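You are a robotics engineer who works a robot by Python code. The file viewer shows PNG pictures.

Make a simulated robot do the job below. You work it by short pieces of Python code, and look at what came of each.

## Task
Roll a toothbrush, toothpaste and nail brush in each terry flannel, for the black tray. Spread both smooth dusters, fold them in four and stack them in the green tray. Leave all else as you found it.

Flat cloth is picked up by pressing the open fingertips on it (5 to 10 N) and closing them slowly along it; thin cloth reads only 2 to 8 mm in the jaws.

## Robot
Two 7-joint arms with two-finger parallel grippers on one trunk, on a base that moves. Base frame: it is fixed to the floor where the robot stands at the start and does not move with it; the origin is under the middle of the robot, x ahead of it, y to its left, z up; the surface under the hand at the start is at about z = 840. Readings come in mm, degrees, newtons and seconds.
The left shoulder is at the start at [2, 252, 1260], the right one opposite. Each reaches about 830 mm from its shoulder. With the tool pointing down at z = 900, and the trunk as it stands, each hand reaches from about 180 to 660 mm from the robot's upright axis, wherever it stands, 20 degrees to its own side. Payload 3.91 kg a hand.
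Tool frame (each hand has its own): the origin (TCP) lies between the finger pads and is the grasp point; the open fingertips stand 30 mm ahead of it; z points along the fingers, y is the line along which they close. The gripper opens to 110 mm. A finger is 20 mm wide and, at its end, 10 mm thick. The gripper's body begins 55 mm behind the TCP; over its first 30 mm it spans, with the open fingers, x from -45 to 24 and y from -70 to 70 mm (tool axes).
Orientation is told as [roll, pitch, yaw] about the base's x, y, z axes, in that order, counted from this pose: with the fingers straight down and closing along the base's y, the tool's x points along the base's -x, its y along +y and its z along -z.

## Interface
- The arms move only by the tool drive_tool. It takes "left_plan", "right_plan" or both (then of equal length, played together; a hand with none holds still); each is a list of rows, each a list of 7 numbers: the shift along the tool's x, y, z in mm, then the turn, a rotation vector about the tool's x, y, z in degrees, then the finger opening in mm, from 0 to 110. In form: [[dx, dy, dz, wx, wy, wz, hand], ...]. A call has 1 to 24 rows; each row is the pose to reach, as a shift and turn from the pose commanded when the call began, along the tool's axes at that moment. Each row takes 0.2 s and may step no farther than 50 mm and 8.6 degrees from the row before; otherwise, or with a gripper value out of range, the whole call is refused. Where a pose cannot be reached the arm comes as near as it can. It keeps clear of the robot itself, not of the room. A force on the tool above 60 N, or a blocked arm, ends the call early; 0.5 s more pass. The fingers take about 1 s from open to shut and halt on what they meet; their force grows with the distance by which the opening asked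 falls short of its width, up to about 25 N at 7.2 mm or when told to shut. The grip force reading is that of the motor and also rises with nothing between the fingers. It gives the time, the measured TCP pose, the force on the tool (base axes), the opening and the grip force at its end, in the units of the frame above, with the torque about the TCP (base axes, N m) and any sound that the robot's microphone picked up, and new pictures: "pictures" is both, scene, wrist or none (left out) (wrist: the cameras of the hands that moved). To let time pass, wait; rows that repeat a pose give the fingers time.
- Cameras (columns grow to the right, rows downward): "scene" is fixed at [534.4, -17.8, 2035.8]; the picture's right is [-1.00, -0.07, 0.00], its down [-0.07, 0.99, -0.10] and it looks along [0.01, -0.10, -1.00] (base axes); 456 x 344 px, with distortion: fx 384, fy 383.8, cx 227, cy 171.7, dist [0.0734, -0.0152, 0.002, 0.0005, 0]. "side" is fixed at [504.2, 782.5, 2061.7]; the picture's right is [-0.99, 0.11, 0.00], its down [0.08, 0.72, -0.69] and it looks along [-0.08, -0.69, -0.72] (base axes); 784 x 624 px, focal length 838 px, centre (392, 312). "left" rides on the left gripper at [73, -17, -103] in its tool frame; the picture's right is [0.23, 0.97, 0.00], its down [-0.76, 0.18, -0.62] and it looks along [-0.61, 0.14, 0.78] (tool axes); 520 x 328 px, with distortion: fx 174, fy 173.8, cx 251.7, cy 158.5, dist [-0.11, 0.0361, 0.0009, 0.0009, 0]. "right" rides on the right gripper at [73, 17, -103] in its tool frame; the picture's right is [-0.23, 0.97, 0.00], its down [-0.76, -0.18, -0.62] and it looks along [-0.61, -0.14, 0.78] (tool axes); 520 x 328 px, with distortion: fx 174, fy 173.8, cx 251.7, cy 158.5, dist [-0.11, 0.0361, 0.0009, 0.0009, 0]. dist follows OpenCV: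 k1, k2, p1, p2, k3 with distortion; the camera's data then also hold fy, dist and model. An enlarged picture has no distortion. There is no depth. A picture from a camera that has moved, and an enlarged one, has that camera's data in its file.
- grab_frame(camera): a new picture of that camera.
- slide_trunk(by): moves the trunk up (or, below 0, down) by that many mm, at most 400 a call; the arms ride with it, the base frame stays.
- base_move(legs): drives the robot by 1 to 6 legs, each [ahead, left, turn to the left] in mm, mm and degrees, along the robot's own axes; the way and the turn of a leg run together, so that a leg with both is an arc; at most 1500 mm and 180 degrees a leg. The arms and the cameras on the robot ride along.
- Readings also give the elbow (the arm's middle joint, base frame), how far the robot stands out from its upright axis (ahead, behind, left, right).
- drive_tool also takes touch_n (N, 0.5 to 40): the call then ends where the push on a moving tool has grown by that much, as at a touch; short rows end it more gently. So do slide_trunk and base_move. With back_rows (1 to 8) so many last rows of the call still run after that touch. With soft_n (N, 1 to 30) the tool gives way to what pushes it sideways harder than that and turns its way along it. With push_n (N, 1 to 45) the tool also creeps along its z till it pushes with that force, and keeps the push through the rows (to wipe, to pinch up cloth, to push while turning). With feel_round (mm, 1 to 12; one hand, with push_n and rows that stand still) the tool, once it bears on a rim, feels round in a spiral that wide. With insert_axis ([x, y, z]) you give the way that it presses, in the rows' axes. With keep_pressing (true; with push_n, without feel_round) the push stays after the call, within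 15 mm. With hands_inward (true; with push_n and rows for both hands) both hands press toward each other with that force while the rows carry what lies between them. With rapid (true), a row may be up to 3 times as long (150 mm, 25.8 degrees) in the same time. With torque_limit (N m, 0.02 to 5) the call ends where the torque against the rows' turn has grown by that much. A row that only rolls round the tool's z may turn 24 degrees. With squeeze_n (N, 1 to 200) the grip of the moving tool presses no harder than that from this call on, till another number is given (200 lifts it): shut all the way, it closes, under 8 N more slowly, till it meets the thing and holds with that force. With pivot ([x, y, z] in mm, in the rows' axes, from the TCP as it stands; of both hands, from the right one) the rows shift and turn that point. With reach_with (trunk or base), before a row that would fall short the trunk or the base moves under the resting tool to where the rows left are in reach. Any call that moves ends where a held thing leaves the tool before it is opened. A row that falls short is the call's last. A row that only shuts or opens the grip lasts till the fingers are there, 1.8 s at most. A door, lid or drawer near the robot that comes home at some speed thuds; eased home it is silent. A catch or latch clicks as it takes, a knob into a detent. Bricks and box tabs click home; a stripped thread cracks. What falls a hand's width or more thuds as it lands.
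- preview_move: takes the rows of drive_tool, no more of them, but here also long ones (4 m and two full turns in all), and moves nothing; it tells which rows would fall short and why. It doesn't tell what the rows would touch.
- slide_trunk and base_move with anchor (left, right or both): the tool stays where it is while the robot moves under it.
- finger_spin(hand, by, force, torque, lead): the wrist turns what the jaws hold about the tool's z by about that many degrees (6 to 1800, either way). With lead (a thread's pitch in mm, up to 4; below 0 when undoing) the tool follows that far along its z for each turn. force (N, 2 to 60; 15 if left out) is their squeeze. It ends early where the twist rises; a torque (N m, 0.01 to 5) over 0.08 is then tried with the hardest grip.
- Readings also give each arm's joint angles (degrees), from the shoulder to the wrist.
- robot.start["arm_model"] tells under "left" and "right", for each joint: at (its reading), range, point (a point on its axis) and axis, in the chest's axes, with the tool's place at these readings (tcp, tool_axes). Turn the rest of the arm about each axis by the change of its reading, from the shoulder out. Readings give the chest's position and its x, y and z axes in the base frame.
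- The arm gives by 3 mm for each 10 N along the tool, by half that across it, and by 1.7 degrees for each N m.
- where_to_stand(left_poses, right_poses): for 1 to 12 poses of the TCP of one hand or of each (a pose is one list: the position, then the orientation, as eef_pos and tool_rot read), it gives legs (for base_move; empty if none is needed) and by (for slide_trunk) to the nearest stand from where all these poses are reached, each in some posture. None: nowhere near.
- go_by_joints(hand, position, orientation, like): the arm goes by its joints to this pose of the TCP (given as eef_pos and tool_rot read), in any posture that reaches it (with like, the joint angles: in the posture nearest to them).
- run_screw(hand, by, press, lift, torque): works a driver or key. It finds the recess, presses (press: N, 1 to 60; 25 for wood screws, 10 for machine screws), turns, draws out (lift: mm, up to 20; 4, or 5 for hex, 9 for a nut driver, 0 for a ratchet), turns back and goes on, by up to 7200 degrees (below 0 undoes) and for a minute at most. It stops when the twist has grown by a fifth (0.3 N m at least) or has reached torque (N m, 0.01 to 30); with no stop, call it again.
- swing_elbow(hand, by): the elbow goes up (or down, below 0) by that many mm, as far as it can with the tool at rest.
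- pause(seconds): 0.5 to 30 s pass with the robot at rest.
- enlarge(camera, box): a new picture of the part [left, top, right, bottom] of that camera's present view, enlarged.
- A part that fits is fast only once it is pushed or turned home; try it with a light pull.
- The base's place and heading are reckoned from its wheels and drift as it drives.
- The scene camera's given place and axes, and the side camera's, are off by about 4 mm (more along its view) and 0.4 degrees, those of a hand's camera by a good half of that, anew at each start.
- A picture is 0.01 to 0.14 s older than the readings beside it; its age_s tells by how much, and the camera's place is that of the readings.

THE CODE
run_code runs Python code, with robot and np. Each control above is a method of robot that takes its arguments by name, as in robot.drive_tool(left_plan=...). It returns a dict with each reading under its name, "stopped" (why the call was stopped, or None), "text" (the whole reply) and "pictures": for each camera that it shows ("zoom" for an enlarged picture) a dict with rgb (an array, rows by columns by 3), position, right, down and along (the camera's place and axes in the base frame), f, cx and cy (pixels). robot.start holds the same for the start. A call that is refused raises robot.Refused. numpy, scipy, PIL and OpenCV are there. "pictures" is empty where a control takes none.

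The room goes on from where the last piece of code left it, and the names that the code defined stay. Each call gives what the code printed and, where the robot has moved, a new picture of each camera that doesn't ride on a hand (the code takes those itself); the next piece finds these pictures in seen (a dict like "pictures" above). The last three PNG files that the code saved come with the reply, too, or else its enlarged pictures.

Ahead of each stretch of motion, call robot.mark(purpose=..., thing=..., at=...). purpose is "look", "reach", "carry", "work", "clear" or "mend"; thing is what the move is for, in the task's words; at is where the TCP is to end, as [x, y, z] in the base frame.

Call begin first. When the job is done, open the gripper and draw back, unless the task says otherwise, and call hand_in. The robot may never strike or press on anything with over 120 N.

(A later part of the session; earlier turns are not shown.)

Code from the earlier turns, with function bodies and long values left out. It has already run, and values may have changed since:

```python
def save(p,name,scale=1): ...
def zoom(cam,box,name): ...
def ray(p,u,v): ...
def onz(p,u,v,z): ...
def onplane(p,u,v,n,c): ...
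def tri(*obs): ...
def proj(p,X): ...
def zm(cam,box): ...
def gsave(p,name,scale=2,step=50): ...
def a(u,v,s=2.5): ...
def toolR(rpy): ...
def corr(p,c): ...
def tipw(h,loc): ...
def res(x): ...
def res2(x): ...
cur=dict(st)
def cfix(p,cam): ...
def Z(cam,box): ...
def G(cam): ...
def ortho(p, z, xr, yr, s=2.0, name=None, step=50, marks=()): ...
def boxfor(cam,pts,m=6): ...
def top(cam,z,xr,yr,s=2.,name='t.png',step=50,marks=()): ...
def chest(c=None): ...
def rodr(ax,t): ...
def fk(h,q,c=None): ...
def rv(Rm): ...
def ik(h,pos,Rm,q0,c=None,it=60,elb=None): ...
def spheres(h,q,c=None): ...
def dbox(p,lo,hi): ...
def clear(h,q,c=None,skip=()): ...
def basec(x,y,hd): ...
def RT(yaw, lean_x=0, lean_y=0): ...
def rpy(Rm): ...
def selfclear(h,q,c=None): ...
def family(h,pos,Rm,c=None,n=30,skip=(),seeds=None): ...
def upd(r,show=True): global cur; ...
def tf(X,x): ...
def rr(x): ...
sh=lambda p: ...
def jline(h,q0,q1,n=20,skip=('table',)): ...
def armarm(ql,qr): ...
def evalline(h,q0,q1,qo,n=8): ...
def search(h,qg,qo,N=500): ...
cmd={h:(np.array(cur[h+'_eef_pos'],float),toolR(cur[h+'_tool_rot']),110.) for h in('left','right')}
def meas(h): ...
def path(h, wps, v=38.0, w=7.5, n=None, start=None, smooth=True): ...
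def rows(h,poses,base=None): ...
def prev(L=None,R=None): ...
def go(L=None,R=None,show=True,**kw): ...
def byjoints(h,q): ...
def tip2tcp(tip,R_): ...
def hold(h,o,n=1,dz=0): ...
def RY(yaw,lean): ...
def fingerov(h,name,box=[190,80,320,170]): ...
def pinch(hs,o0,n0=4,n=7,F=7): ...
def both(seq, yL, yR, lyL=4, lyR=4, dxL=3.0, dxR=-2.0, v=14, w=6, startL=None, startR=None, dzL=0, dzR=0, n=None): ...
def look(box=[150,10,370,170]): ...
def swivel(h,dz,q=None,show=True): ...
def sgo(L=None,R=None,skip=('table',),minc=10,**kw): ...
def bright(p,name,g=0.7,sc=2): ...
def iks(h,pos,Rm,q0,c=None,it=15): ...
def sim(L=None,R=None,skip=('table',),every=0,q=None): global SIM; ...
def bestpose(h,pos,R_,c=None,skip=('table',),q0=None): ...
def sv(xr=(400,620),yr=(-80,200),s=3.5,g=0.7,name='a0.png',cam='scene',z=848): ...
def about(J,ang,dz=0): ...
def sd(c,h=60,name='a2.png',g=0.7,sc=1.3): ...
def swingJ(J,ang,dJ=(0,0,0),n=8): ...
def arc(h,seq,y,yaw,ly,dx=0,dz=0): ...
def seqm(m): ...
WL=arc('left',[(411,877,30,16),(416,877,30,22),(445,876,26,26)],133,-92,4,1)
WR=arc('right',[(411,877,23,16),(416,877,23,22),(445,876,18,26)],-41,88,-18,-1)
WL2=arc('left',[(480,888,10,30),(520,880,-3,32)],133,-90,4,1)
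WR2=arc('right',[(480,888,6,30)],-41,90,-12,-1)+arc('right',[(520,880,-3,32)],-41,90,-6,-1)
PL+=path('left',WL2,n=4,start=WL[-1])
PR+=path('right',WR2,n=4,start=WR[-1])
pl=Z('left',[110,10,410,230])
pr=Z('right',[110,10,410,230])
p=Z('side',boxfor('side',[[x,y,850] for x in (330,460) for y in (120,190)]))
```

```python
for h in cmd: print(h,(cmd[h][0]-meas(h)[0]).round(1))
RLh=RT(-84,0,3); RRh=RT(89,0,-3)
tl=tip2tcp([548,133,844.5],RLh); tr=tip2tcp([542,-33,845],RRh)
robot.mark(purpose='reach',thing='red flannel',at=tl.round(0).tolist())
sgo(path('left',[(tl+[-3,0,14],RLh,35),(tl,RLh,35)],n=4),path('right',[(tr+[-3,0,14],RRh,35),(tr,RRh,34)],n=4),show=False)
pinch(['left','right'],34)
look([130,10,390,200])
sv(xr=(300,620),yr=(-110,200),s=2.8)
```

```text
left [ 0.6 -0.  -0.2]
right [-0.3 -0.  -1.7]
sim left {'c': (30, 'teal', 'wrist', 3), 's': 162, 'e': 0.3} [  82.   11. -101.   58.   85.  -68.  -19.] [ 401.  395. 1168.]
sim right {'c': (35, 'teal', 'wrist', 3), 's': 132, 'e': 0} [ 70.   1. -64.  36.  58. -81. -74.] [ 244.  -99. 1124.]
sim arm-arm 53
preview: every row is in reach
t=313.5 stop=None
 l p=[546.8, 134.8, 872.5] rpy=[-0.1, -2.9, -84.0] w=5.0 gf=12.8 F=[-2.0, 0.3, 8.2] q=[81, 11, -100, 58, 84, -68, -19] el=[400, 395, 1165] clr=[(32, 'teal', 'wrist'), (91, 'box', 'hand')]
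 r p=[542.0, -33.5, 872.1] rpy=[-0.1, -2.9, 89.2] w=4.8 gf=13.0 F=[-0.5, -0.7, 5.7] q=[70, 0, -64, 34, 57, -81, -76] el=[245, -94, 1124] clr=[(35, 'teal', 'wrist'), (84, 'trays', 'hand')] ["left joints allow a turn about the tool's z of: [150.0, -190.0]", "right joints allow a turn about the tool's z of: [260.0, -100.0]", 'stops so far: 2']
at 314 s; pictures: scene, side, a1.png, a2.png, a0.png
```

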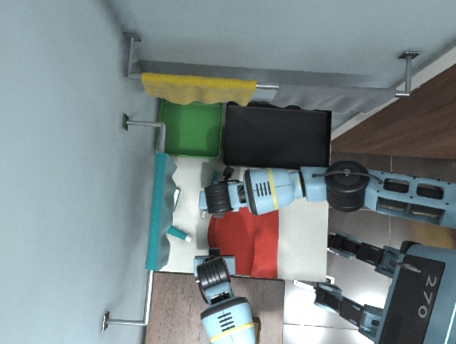

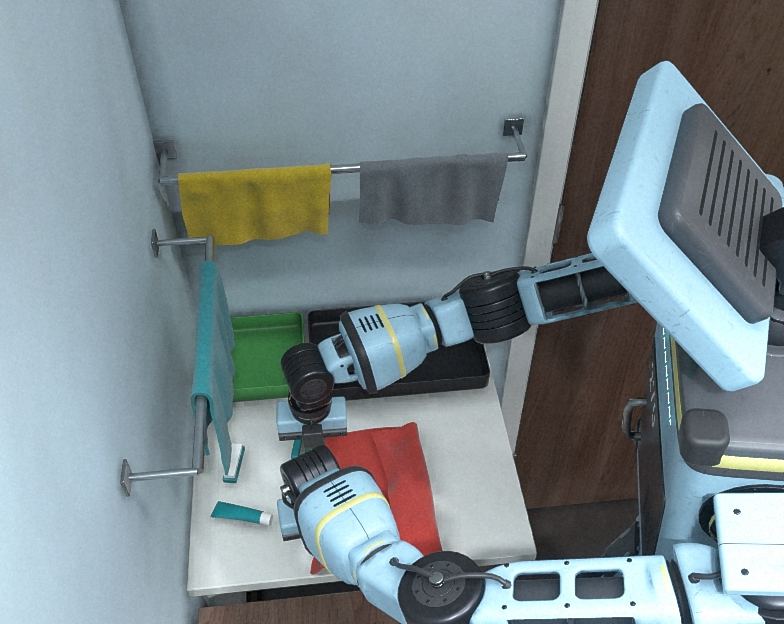

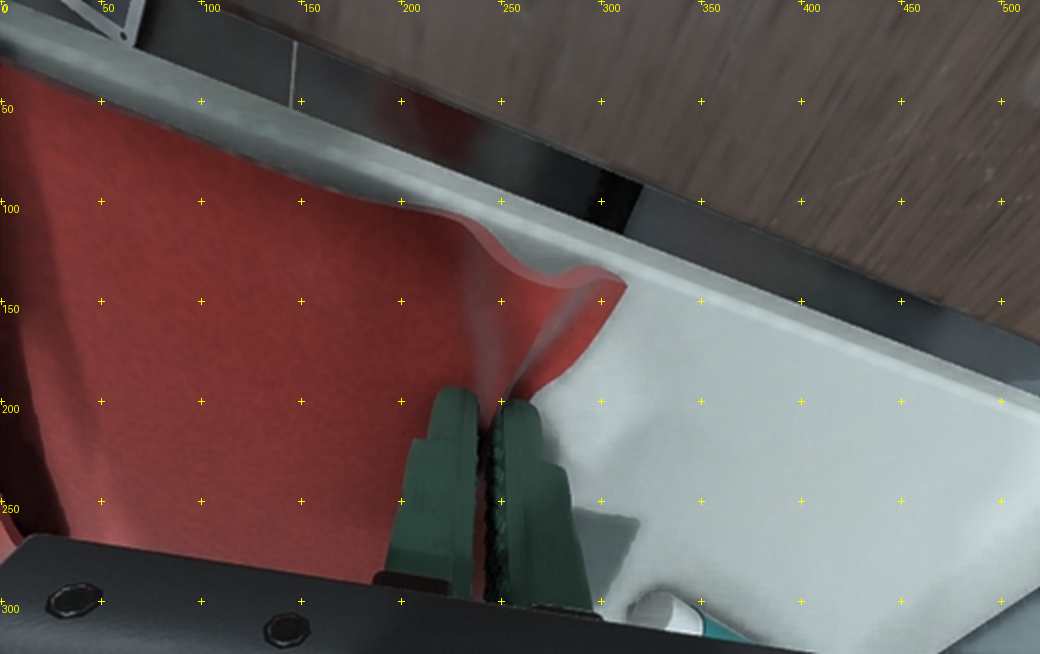

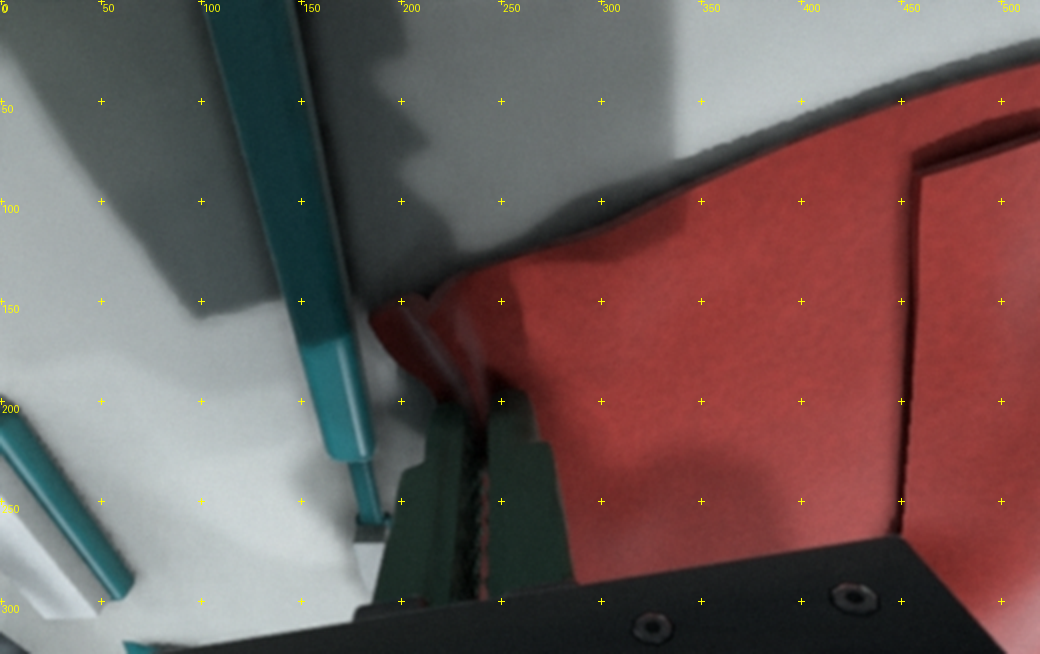

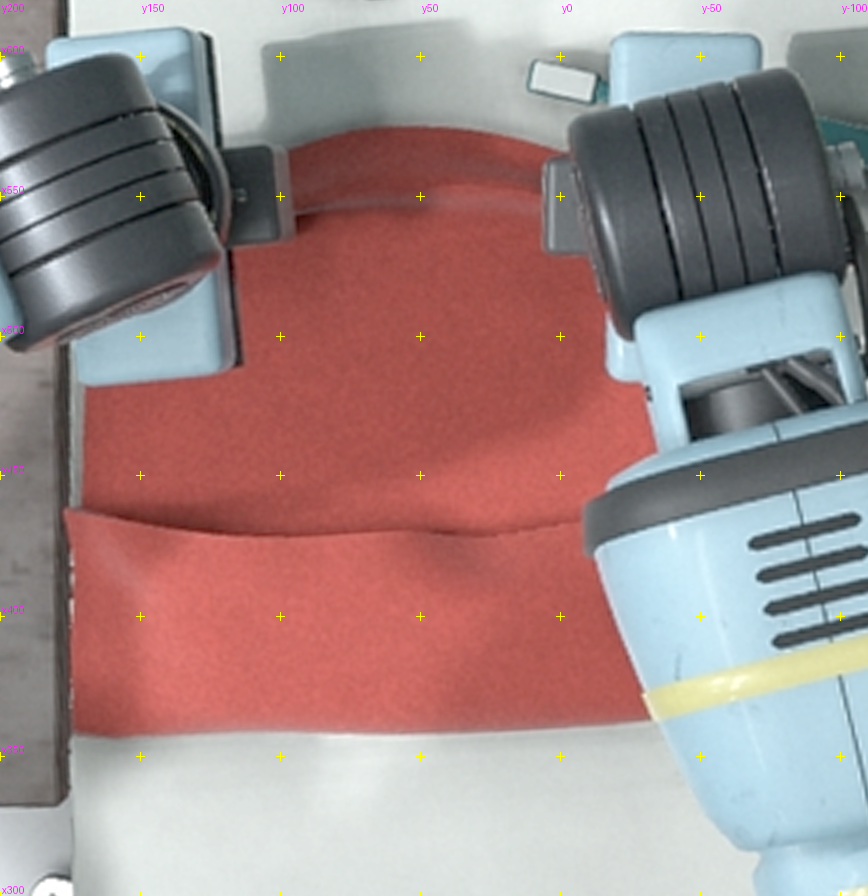

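```python
def settle(h,k=2.4):
    p,R_=meas(h); cmd[h]=(p-np.array([0,0,max(0,cur[h+'_contact_force'][2])/k]),R_,cmd[h][2])
for h in cmd: settle(h)
seq=[(541,862,-1,0),(528,888,-4,0),(492,915,-9,0),(445,918,-14,0),(400,903,-19,0),(375,888,-22,0)]
WL=arc('left',seq,134,-88,4,3); WR=arc('right',seq,-34,90,-4,-3)
PL=path('left',WL,n=13); PR=path('right',WR,n=13)
robot.mark(purpose='work',thing='red flannel',at=WL[-1][0].round(0).tolist())
sgo(PL,PR)
look([110,10,410,230])
sv(xr=(300,620),yr=(-110,200),s=2.8)
```

```text
sim left {'c': (37, 'teal', 'wrist', 0), 's': 151, 'e': 0} [  87.   15. -111.  113.   50.  -80.   35.] [ 409.  418. 1194.]
sim right {'c': (11, 'frame', 'up', 12), 's': 138, 'e': 0.1} [ 48.  39. -63. 117.  40. -82. -41.] [  75. -269. 1062.]
sim arm-arm 60
preview: every row is in reach
t=316.6 stop=None
 l p=[367.2, 136.4, 916.9] rpy=[21.8, -4.4, -89.6] w=4.5 gf=12.3 F=[0.3, -2.1, 0.0] q=[86, 15, -110, 113, 50, -81, 34] el=[409, 420, 1191] clr=[(135, 'box', 'hand'), (161, 'counter', 'hand')]
 r p=[361.2, -35.6, 916.0] rpy=[-22.1, -3.8, 91.4] w=4.5 gf=12.3 F=[-0.3, 1.3, -0.4] q=[47, 39, -62, 117, 40, -82, -41] el=[74, -268, 1059] clr=[(12, 'frame', 'up'), (30, 'rwall', 'up')] ["left joints allow a turn about the tool's z of: [230.0, -200.0]", "right joints allow a turn about the tool's z of: [210.0, -180.0]", 'stops so far: 2']
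at 317 s; pictures: scene, side, a1.png, a2.png, a0.png
```

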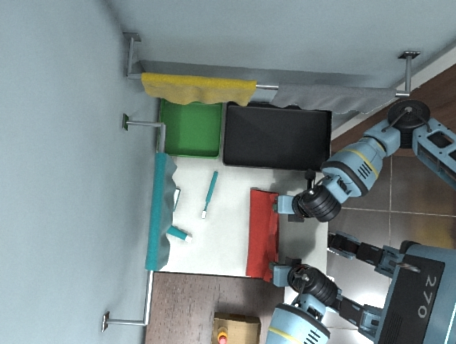

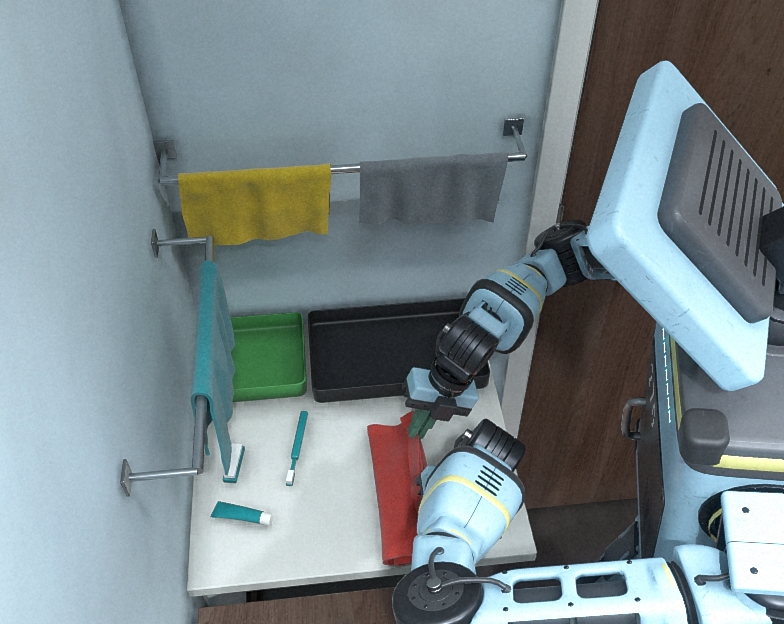

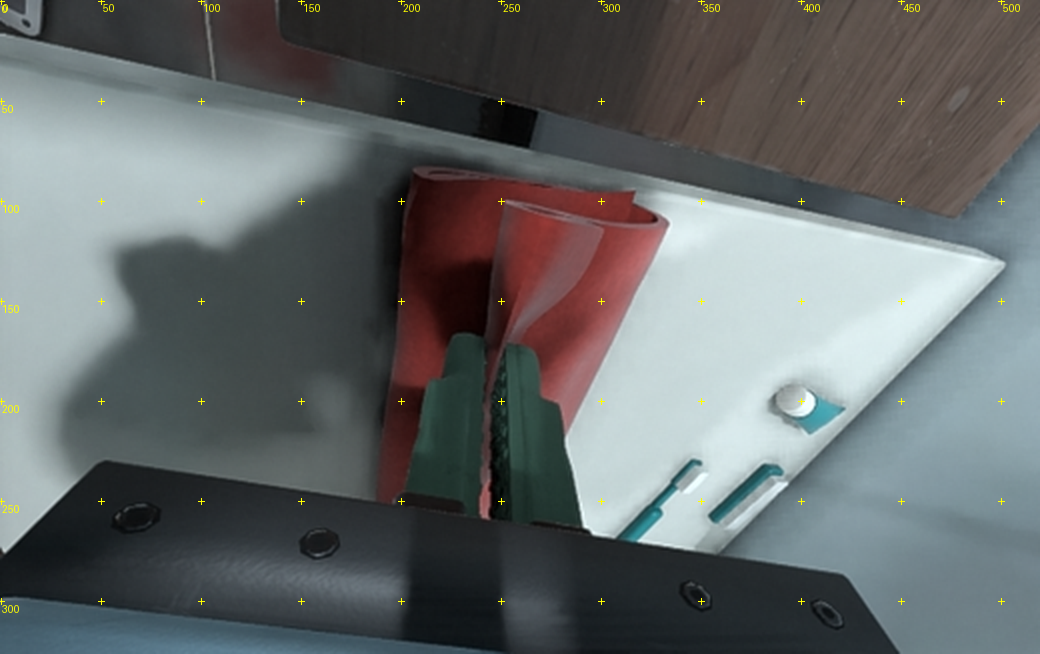

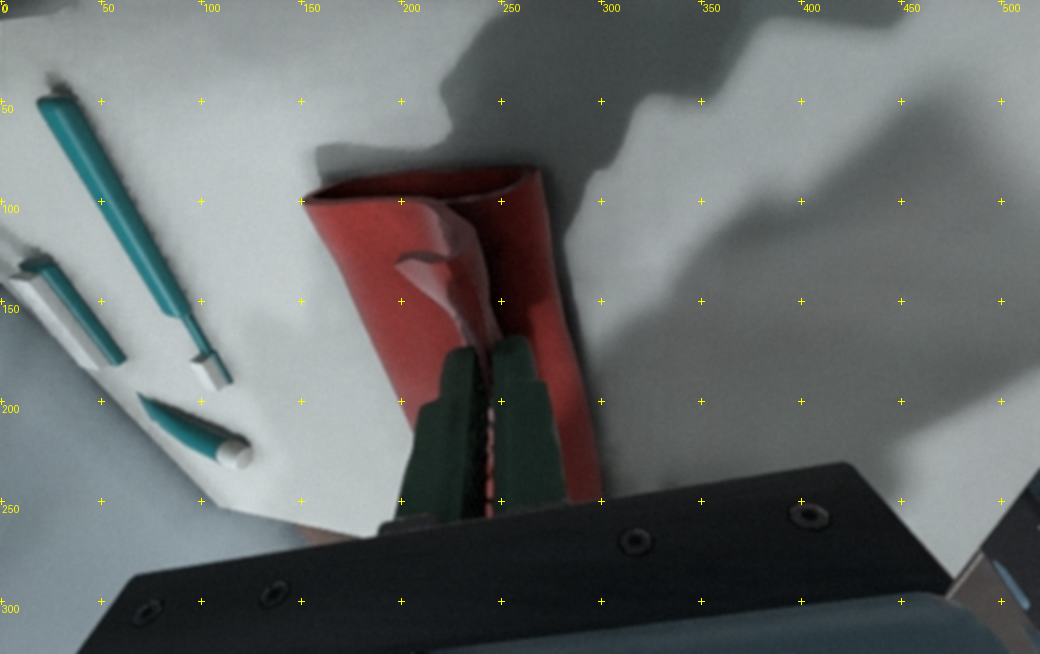

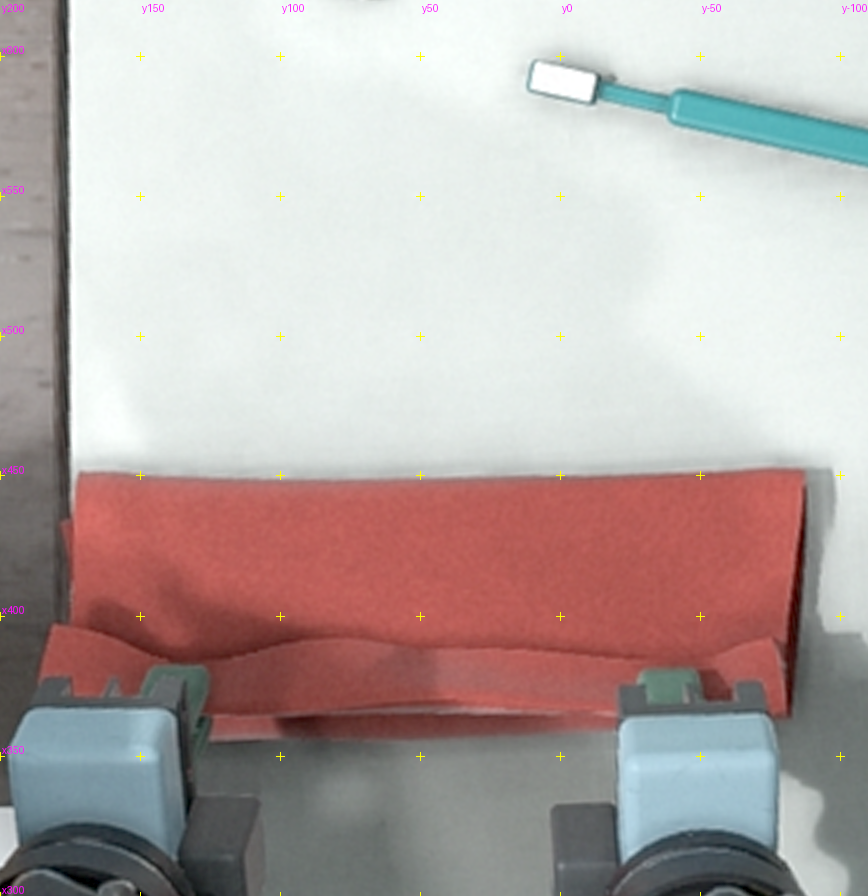

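```python
robot.mark(purpose='work',thing='red flannel',at=cur['right_eef_pos'])
upd(robot.swing_elbow(hand='right',by=-55))
cmd['right']=meas('right')+(0.,)
seq=[(355,878,-23,0),(336,866,-24,0),(322,860,-24,0)]
WL=arc('left',seq,134,-88,4,3); WR=arc('right',seq,-34,90,-4,-3)
PL=path('left',WL,n=6); PR=path('right',WR,n=6)
robot.mark(purpose='work',thing='red flannel',at=WL[-1][0].round(0).tolist())
sgo(PL,PR)
look([110,10,410,230])
sv(xr=(280,500),yr=(-110,200),s=2.8)
```

```text
t=318.0 stop=None
 l p=[367.8, 136.1, 915.9] rpy=[21.7, -4.4, -89.5] w=4.5 gf=11.8 F=[0.3, -1.5, 0.2] q=[86, 15, -110, 112, 50, -81, 34] el=[409, 420, 1191] clr=[(135, 'box', 'hand'), (160, 'counter', 'hand')]
 r p=[361.1, -36.4, 915.0] rpy=[-22.1, -3.7, 91.3] w=4.5 gf=12.8 F=[-0.2, 1.4, 0.0] q=[33, 31, -45, 117, 32, -91, -53] el=[49, -221, 1004] clr=[(60, 'frame', 'up'), (76, 'rwall', 'up')] ['stops so far: 2']
sim left {'c': (137, 'box', 'hand', 0), 's': 98, 'e': 0.2} [  81.   10. -114.  116.   42.  -86.   44.] [ 397.  393. 1160.]
sim right {'c': (60, 'frame', 'up', 0), 's': 121, 'e': 0.3} [ 23.  37. -46. 125.  26. -85. -50.] [  -8. -237.  999.]
sim arm-arm 63
preview: every row is in reach
t=319.7 stop=None
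 l p=[313.3, 136.5, 887.9] rpy=[23.5, -4.4, -89.7] w=4.5 gf=12.3 F=[0.0, -1.1, 0.2] q=[82, 10, -114, 116, 43, -86, 44] el=[398, 393, 1162] clr=[(146, 'counter', 'hand'), (154, 'box', 'fore')]
 r p=[306.6, -35.7, 887.7] rpy=[-23.8, -4.0, 91.7] w=4.5 gf=12.7 F=[0.3, 1.4, 0.4] q=[24, 37, -46, 125, 27, -85, -50] el=[-7, -238, 1000] clr=[(60, 'rwall', 'up'), (68, 'frame', 'up')] ["left joints allow a turn about the tool's z of: [160.0, -190.0]", "right joints allow a turn about the tool's z of: [130.0, -190.0]", 'stops so far: 2']
at 320 s; pictures: scene, side, a1.png, a2.png, a0.png
```

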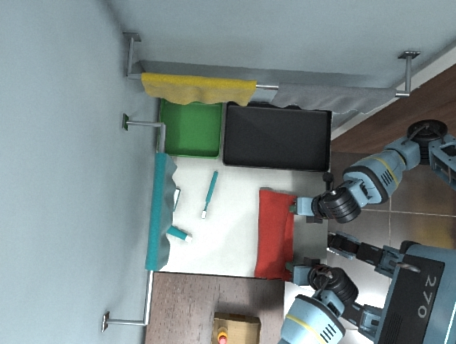

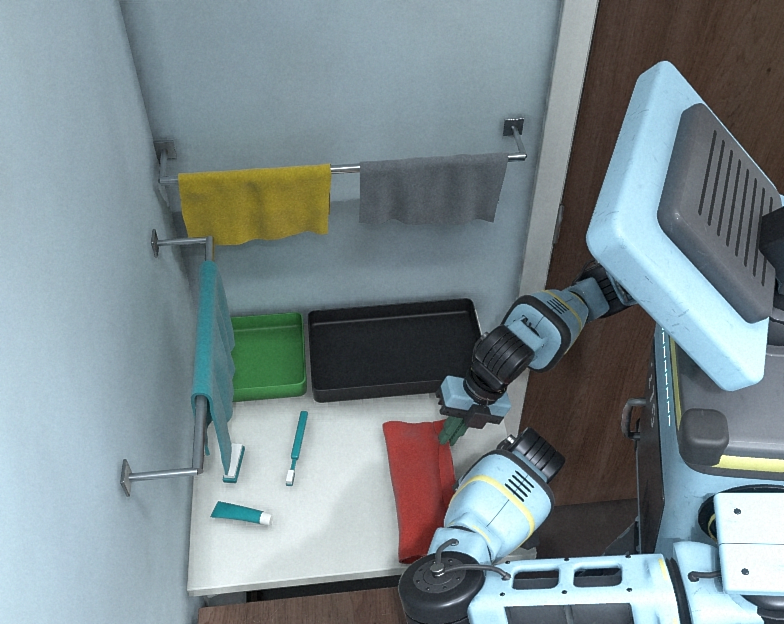

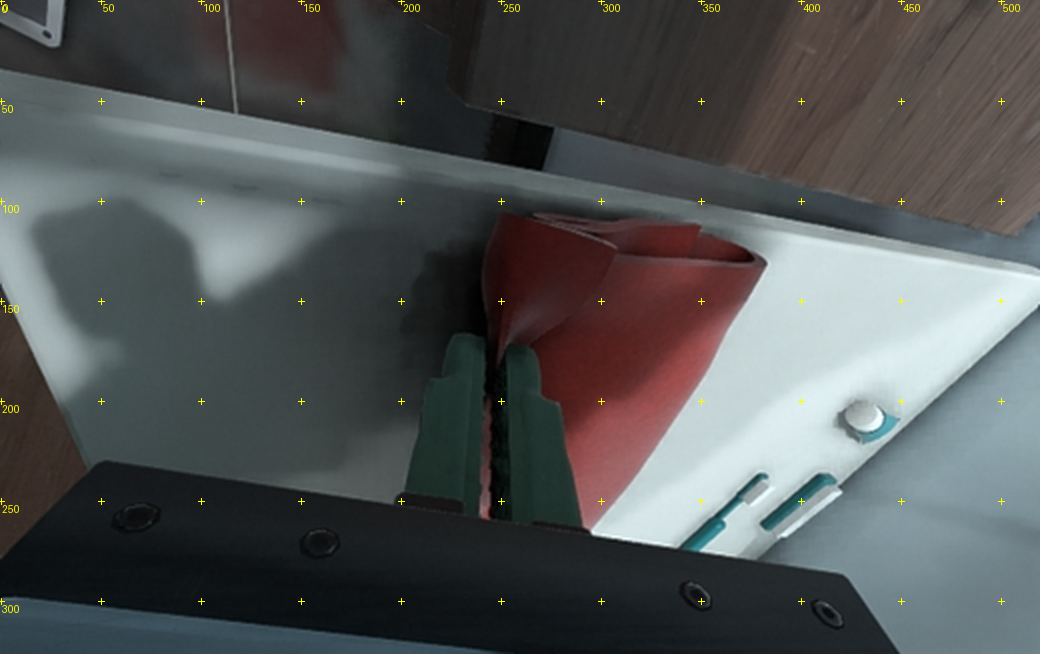

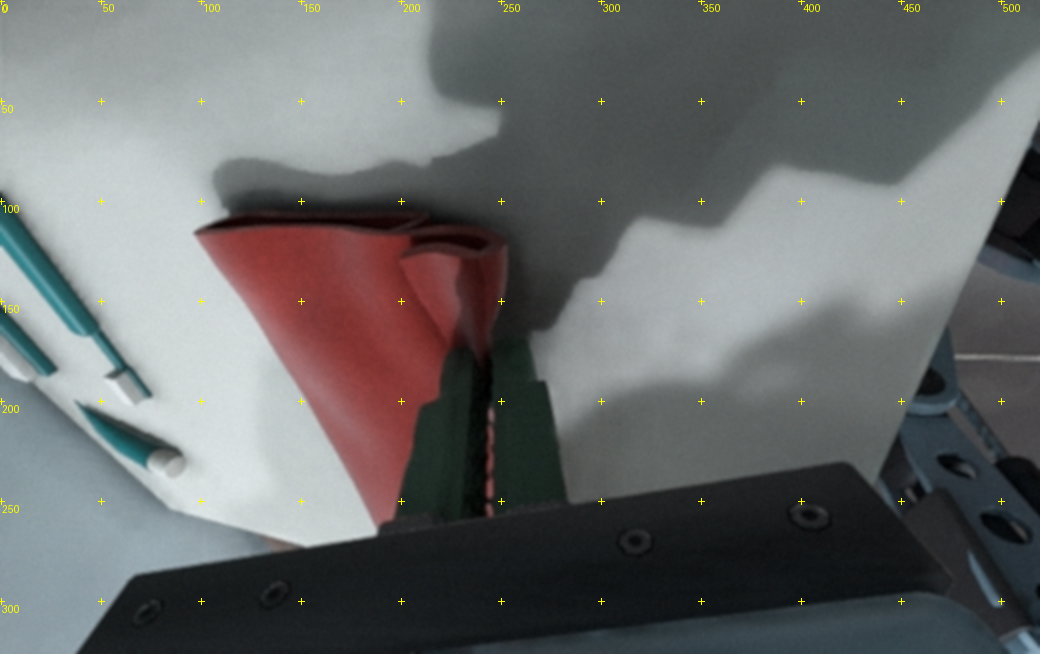

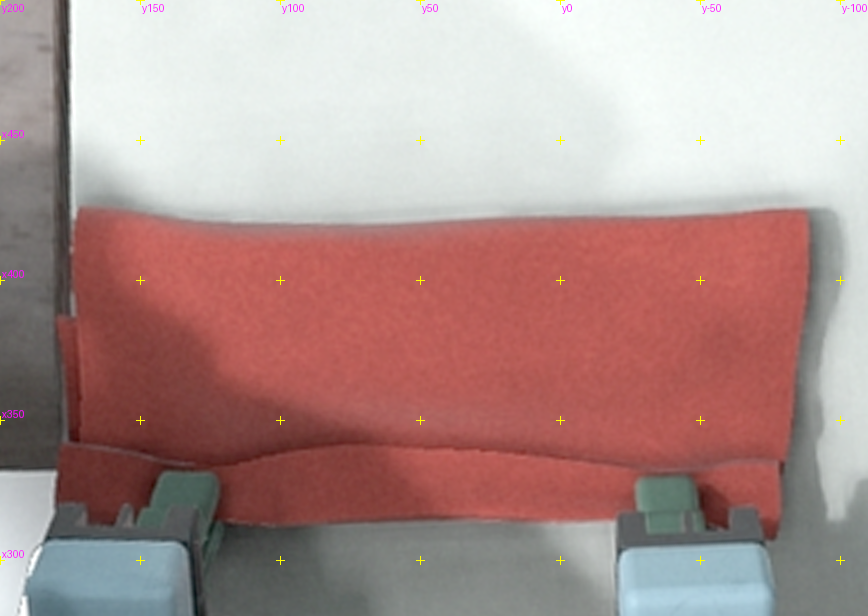

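```python
seq=[(328,888,-22,0),(345,917,-17,0),(366,936,-12,0)]
WL=arc('left',seq,134,-88,5,3); WR=arc('right',seq,-34,90,-6,-3)
PL=path('left',WL,n=6); PR=path('right',WR,n=6)
robot.mark(purpose='work',thing='red flannel',at=WL[-1][0].round(0).tolist())
sgo(PL,PR)
bright(Z('left',[170,40,350,160]),'a1.png',0.6,2); bright(Z('right',[170,40,350,160]),'a2.png',0.6,2)
sv(xr=(280,500),yr=(-110,200),s=2.8)
```

```text
sim left {'c': (158, 'counter', 'hand', 0), 's': 102, 'e': 0} [  90.   19. -103.  115.   64.  -79.   27.] [ 415.  441. 1216.]
sim right {'c': (42, 'frame', 'up', 5), 's': 128, 'e': 0} [  45.   31.  -47.  116.   49. -101.  -48.] [  93. -238. 1041.]
sim arm-arm 69
preview: every row is in reach
t=321.5 stop=None
 l p=[363.7, 136.3, 966.2] rpy=[11.8, -5.0, -89.0] w=4.5 gf=12.3 F=[-0.2, -1.2, 0.0] q=[90, 19, -103, 114, 65, -80, 27] el=[415, 440, 1217] clr=[(172, 'box', 'hand'), (217, 'counter', 'hand')]
 r p=[356.4, -36.9, 965.4] rpy=[-12.1, -6.0, 91.4] w=4.5 gf=12.6 F=[0.2, 0.8, 0.1] q=[42, 29, -43, 116, 47, -104, -51] el=[89, -225, 1027] clr=[(54, 'frame', 'up'), (66, 'grey', 'fore')] ["left joints allow a turn about the tool's z of: [210.0, -170.0]", "right joints allow a turn about the tool's z of: [230.0, -140.0]", 'stops so far: 2']
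at 322 s; pictures: scene, side, a1.png, a2.png, a0.png
```

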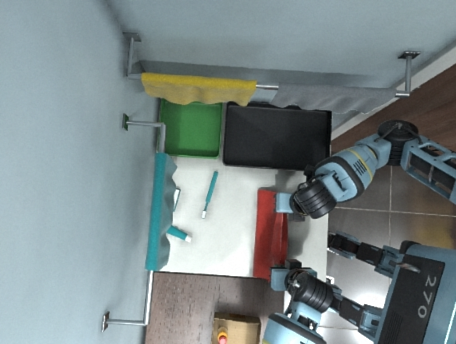

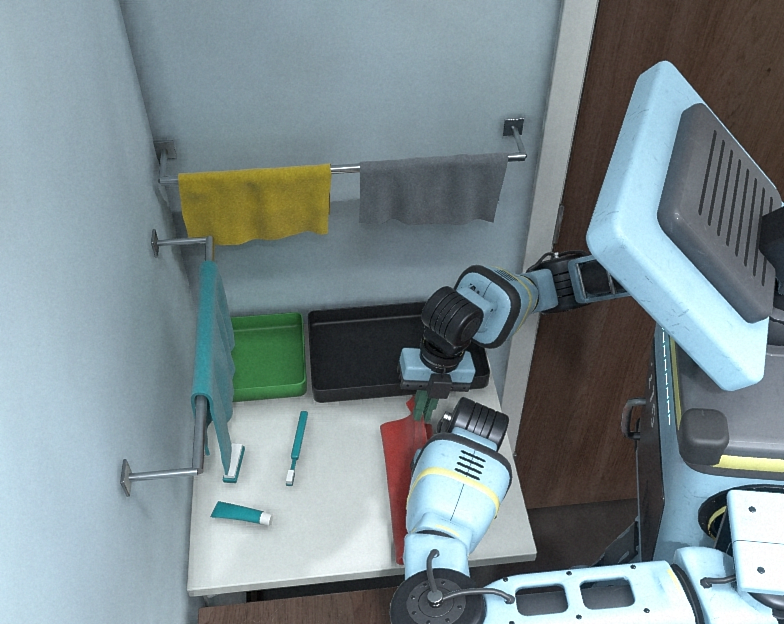

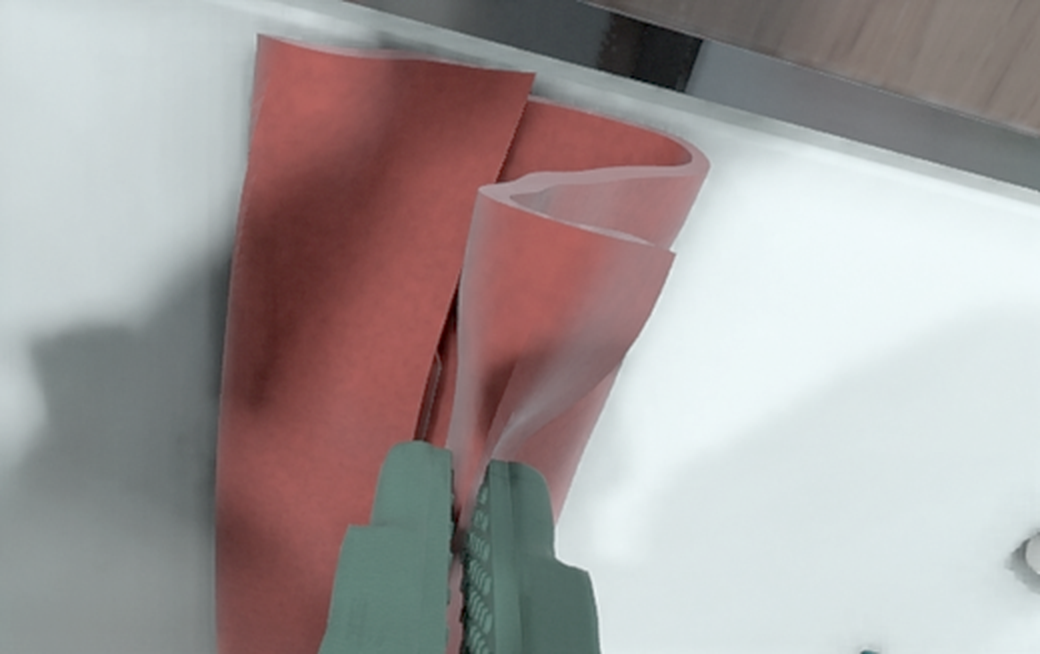

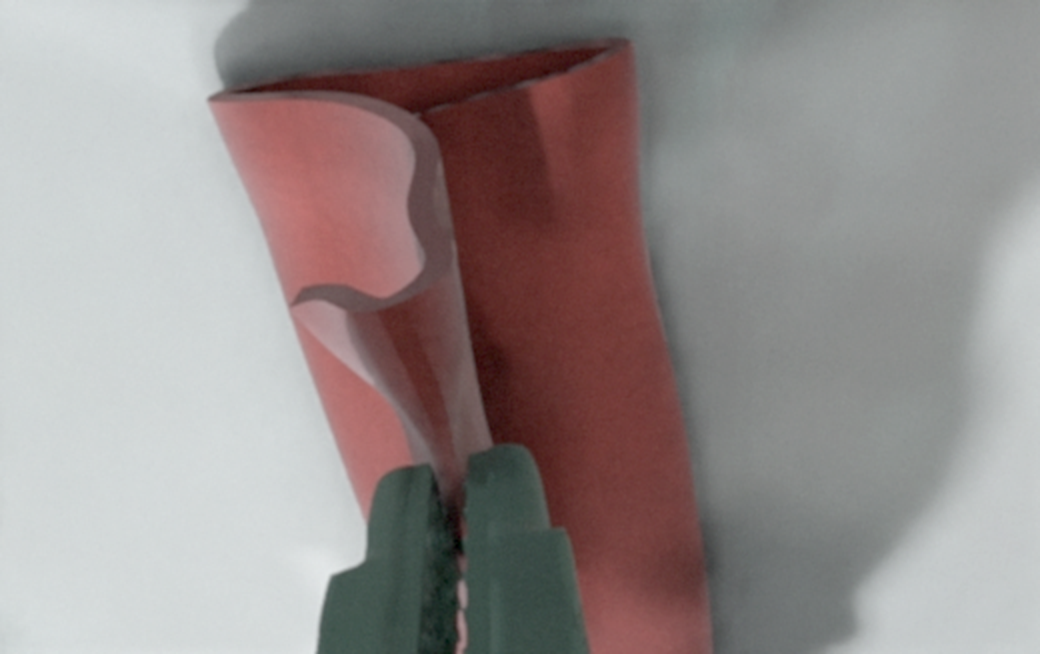

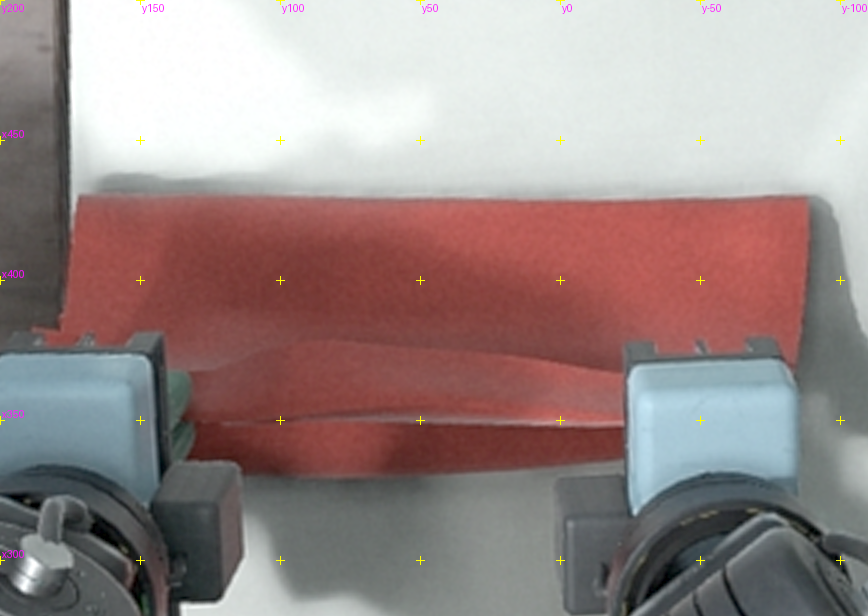

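```python
seq=[(355,960,-14,0),(345,982,-15,0)]
WL=arc('left',seq,134,-88,5,3); WR=arc('right',seq,-34,90,-6,-3)
PL=path('left',WL,n=6); PR=path('right',WR,n=6)
robot.mark(purpose='work',thing='red flannel',at=WL[-1][0].round(0).tolist())
sgo(PL,PR)
bright(Z('left',[190,60,330,160]),'a1.png',0.6,2); bright(Z('right',[190,60,330,160]),'a2.png',0.6,2)
sv(xr=(280,500),yr=(-110,200),s=2.8)
```

```text
sim left {'c': (178, 'box', 'hand', 0), 's': 123, 'e': 0.1} [  94.   18. -100.  121.   67.  -85.   33.] [ 417.  431. 1241.]
sim right {'c': (22, 'frame', 'up', 5), 's': 166, 'e': 0.3} [  48.   35.  -46.  125.   54. -104.  -42.] [  92. -258. 1060.]
sim arm-arm 74
preview: every row is in reach
t=323.6 stop=None
 l p=[341.6, 135.7, 1011.6] rpy=[14.5, -5.1, -89.4] w=4.5 gf=12.5 F=[0.4, -1.3, 0.1] q=[94, 18, -100, 120, 68, -85, 32] el=[417, 431, 1242] clr=[(219, 'box', 'hand'), (245, 'brail', 'fore')]
 r p=[335.1, -36.9, 1010.9] rpy=[-14.9, -6.1, 91.7] w=4.5 gf=12.3 F=[0.0, 0.6, 0.1] q=[50, 37, -49, 125, 56, -102, -41] el=[95, -267, 1072] clr=[(13, 'frame', 'up'), (29, 'grey', 'fore')] ["left joints allow a turn about the tool's z of: [210.0, -160.0]", "right joints allow a turn about the tool's z of: [220.0, -140.0]", 'stops so far: 2']
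at 324 s; pictures: scene, side, a1.png, a2.png, a0.png
```

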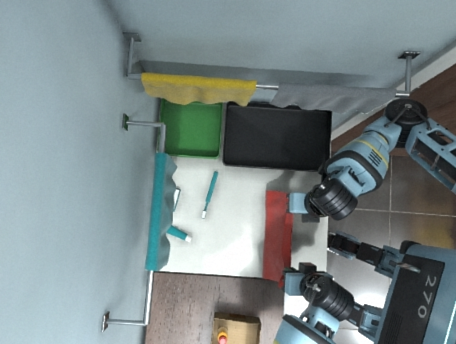

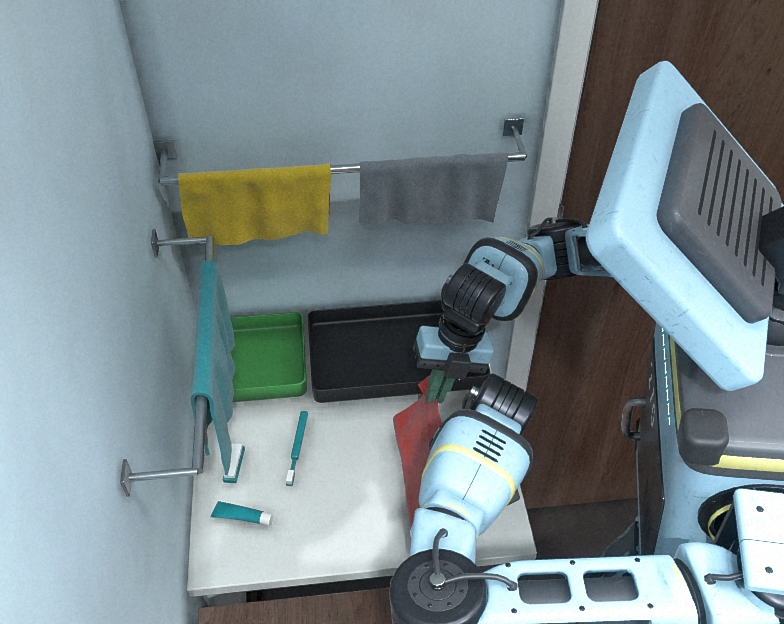

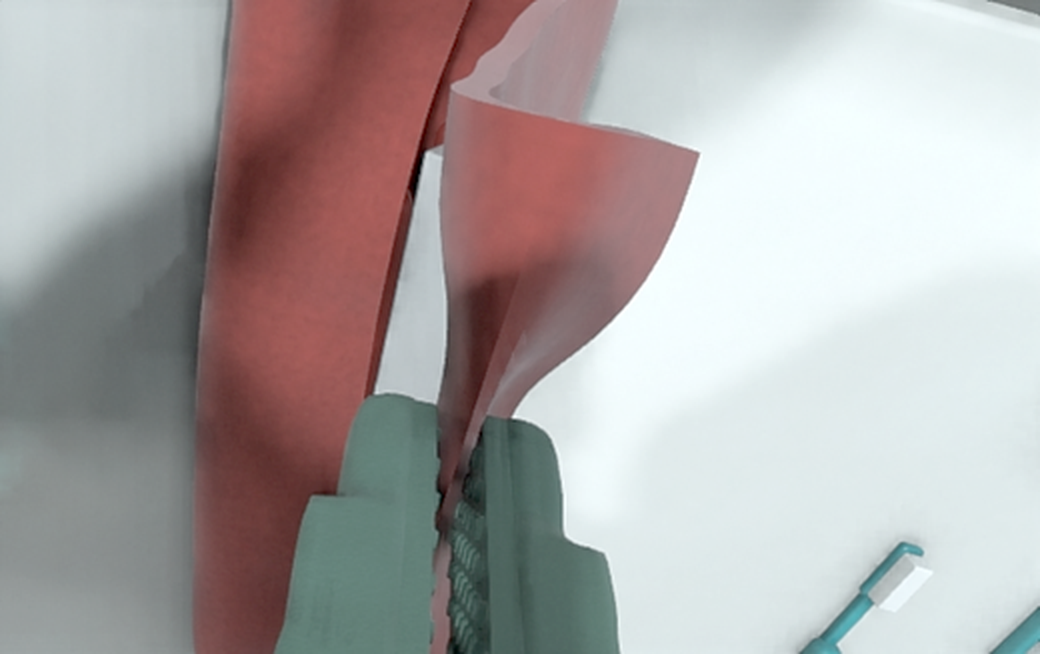

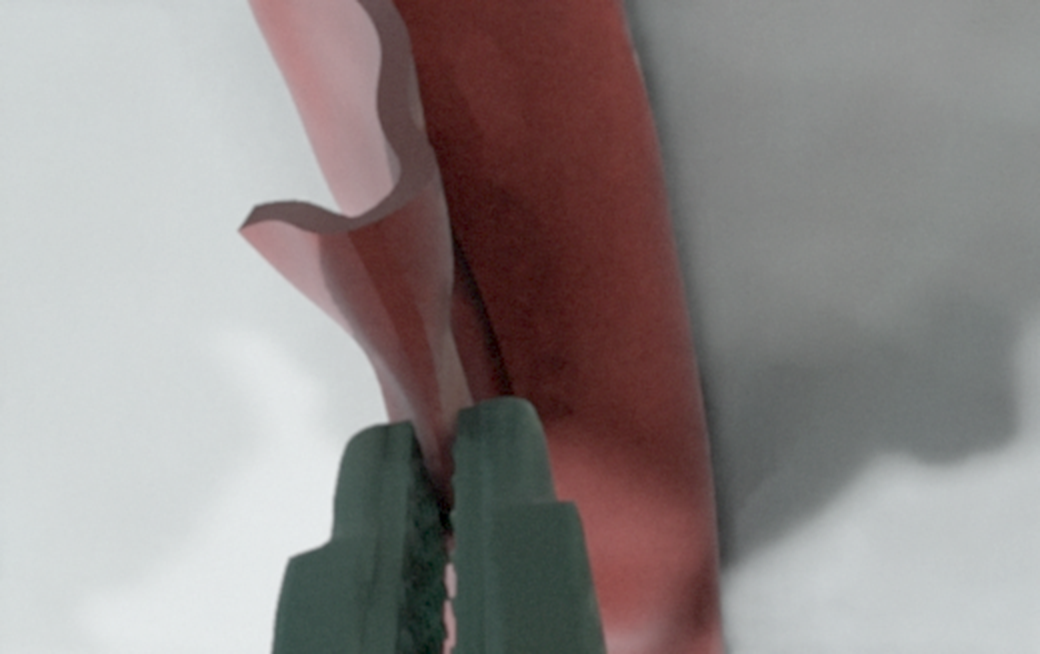

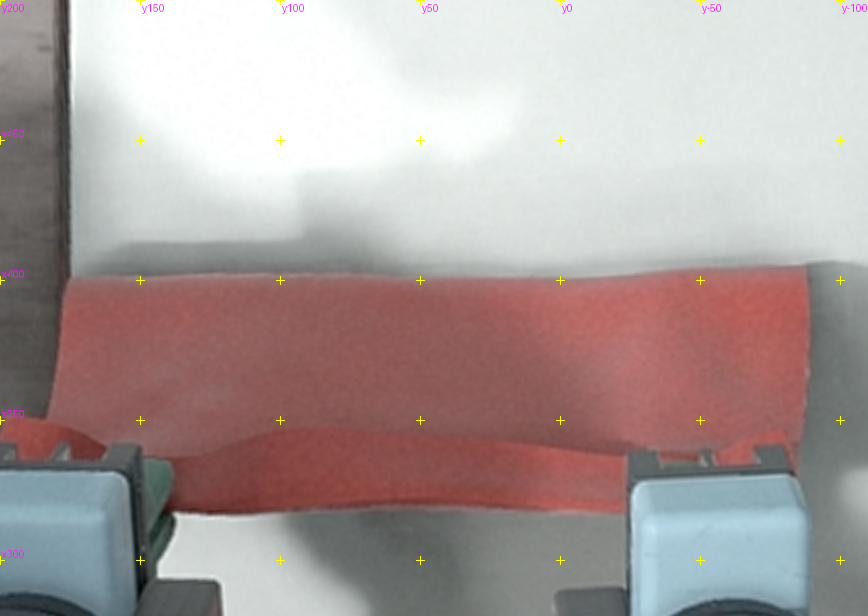

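```python
pl=Z('left',[190,60,330,160]); pr=Z('right',[190,60,330,160])
for nm,uv,z in [('loop',(203,300),851),('loop',(230,20),850),('hem',(385,300),860),('hem',(465,20),855),('tb',(408,195),853),('white',(426,152),865),('white',(378,390),865)]: print('L',nm,onz(pl,*a(*uv,2),z).round(1))
for nm,uv,z in [('loop',(685,250),850),('loop',(718,560),851),('hem',(460,250),855),('hem',(512,395),858)]: print('R',nm,onz(pr,*a(*uv,2),z).round(1))
bright(Z('left',[215,30,295,130]),'a1.png',0.55,2); bright(Z('right',[215,30,305,130]),'a2.png',0.5,2)
```

```text
L loop [328.4  84.6 851. ]
L loop [328.2 147.2 850. ]
L hem [370.6  95.5 860. ]
L hem [375.6 158.2 855. ]
L tb [372.4 119.  853. ]
L white [370.8 133.7 865. ]
L white [372.5  73.2 865. ]
R loop [327.5   3.2 850. ]
R loop [325.8 101.6 851. ]
R hem [380.9  -5.4 855. ]
R hem [375.1  34.9 858. ]
at 324 s; pictures: a1.png, a2.png
```

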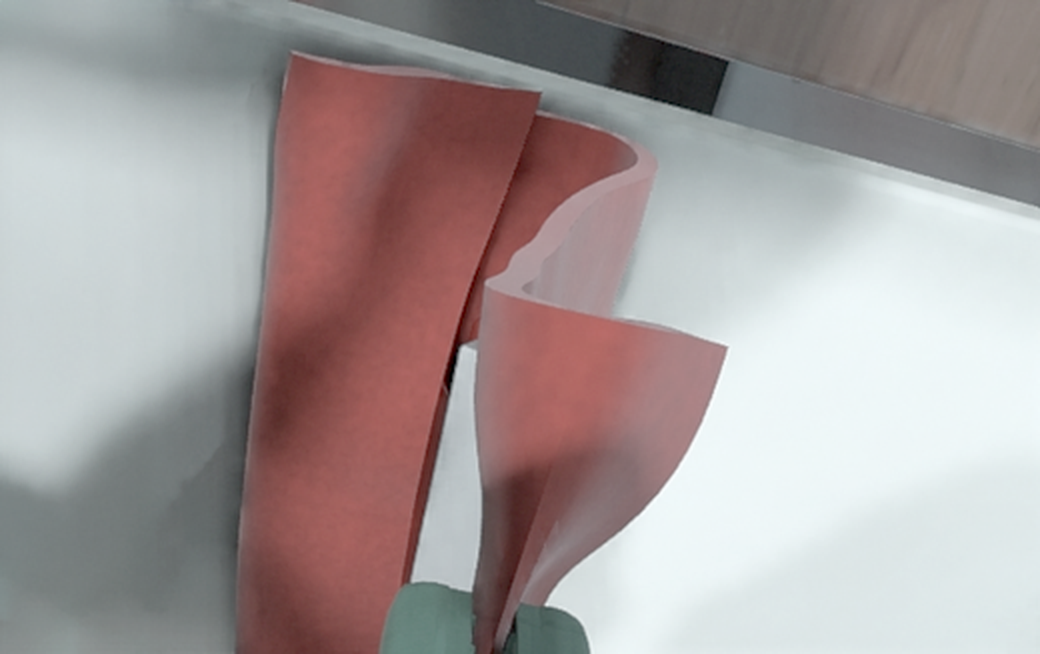

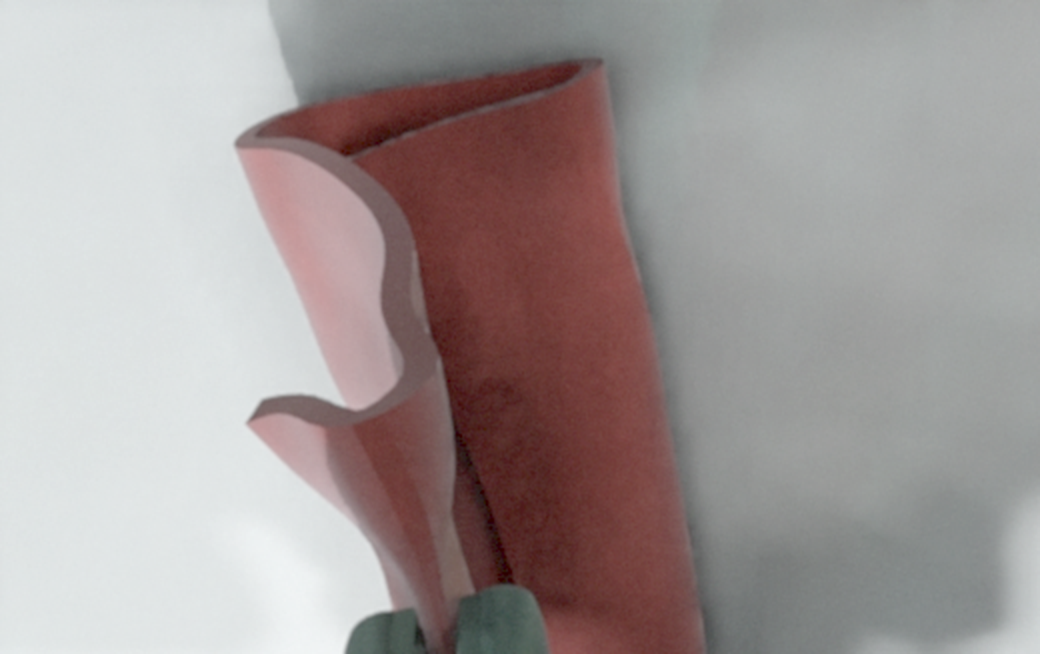

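```python
for ln,ly in ((-15,-6),(-5,-15),(5,-25),(-10,-25)):
    seq=[(308,974,-12,0),(274,957,ln,0),(256,915,ln,0),(262,872,ln,0)]
    WL=arc('left',seq,134,-88,5,3); WR=arc('right',seq,-34,90,ly,-3)
    PL=path('left',WL,n=12); PR=path('right',WR,n=12); print(ln,ly); sim(PL,PR)
```

```text
-15 -6
sim left {'c': (173, 'counter', 'hand', 11), 's': 57, 'e': 0.3} [  82.    9. -113.  121.   50.  -84.   48.] [ 397.  383. 1166.]
sim right {'c': (0, 'frame', 'up', 3), 's': 117, 'e': 0.2} [ 32.  47. -56. 133.  39. -87. -39.] [  -3. -284. 1044.]
sim arm-arm 74
-5 -15
sim left {'c': (164, 'box', 'fore', 11), 's': 93, 'e': 0.3} [  81.   13. -108.  119.   58.  -78.   39.] [ 400.  411. 1161.]
sim right {'c': (-3, 'frame', 'up', 2), 's': 161, 'e': 0.3} [ 32.  46. -49. 125.  57. -87. -47.] [   2. -283. 1044.]
sim arm-arm 84
5 -25
sim left {'c': (152, 'box', 'fore', 11), 's': 111, 'e': 0} [  79.   17. -104.  115.   68.  -73.   30.] [ 400.  432. 1154.]
sim right {'c': (-2, 'frame', 'up', 2), 's': 173, 'e': 0} [ 33.  44. -45. 116.  73. -88. -53.] [  10. -280. 1042.]
sim arm-arm 91
-10 -25
sim left {'c': (170, 'box', 'fore', 11), 's': 75, 'e': 0.3} [  82.   11. -111.  120.   54.  -81.   44.] [ 399.  398. 1164.]
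sim right {'c': (-5, 'rwall', 'up', 7), 's': 172, 'e': 0} [ 24.  50. -42. 125.  63. -75. -57.] [ -36. -292. 1048.]
sim arm-arm 88
at 324 s; pictures: none, as the robot has not moved
```

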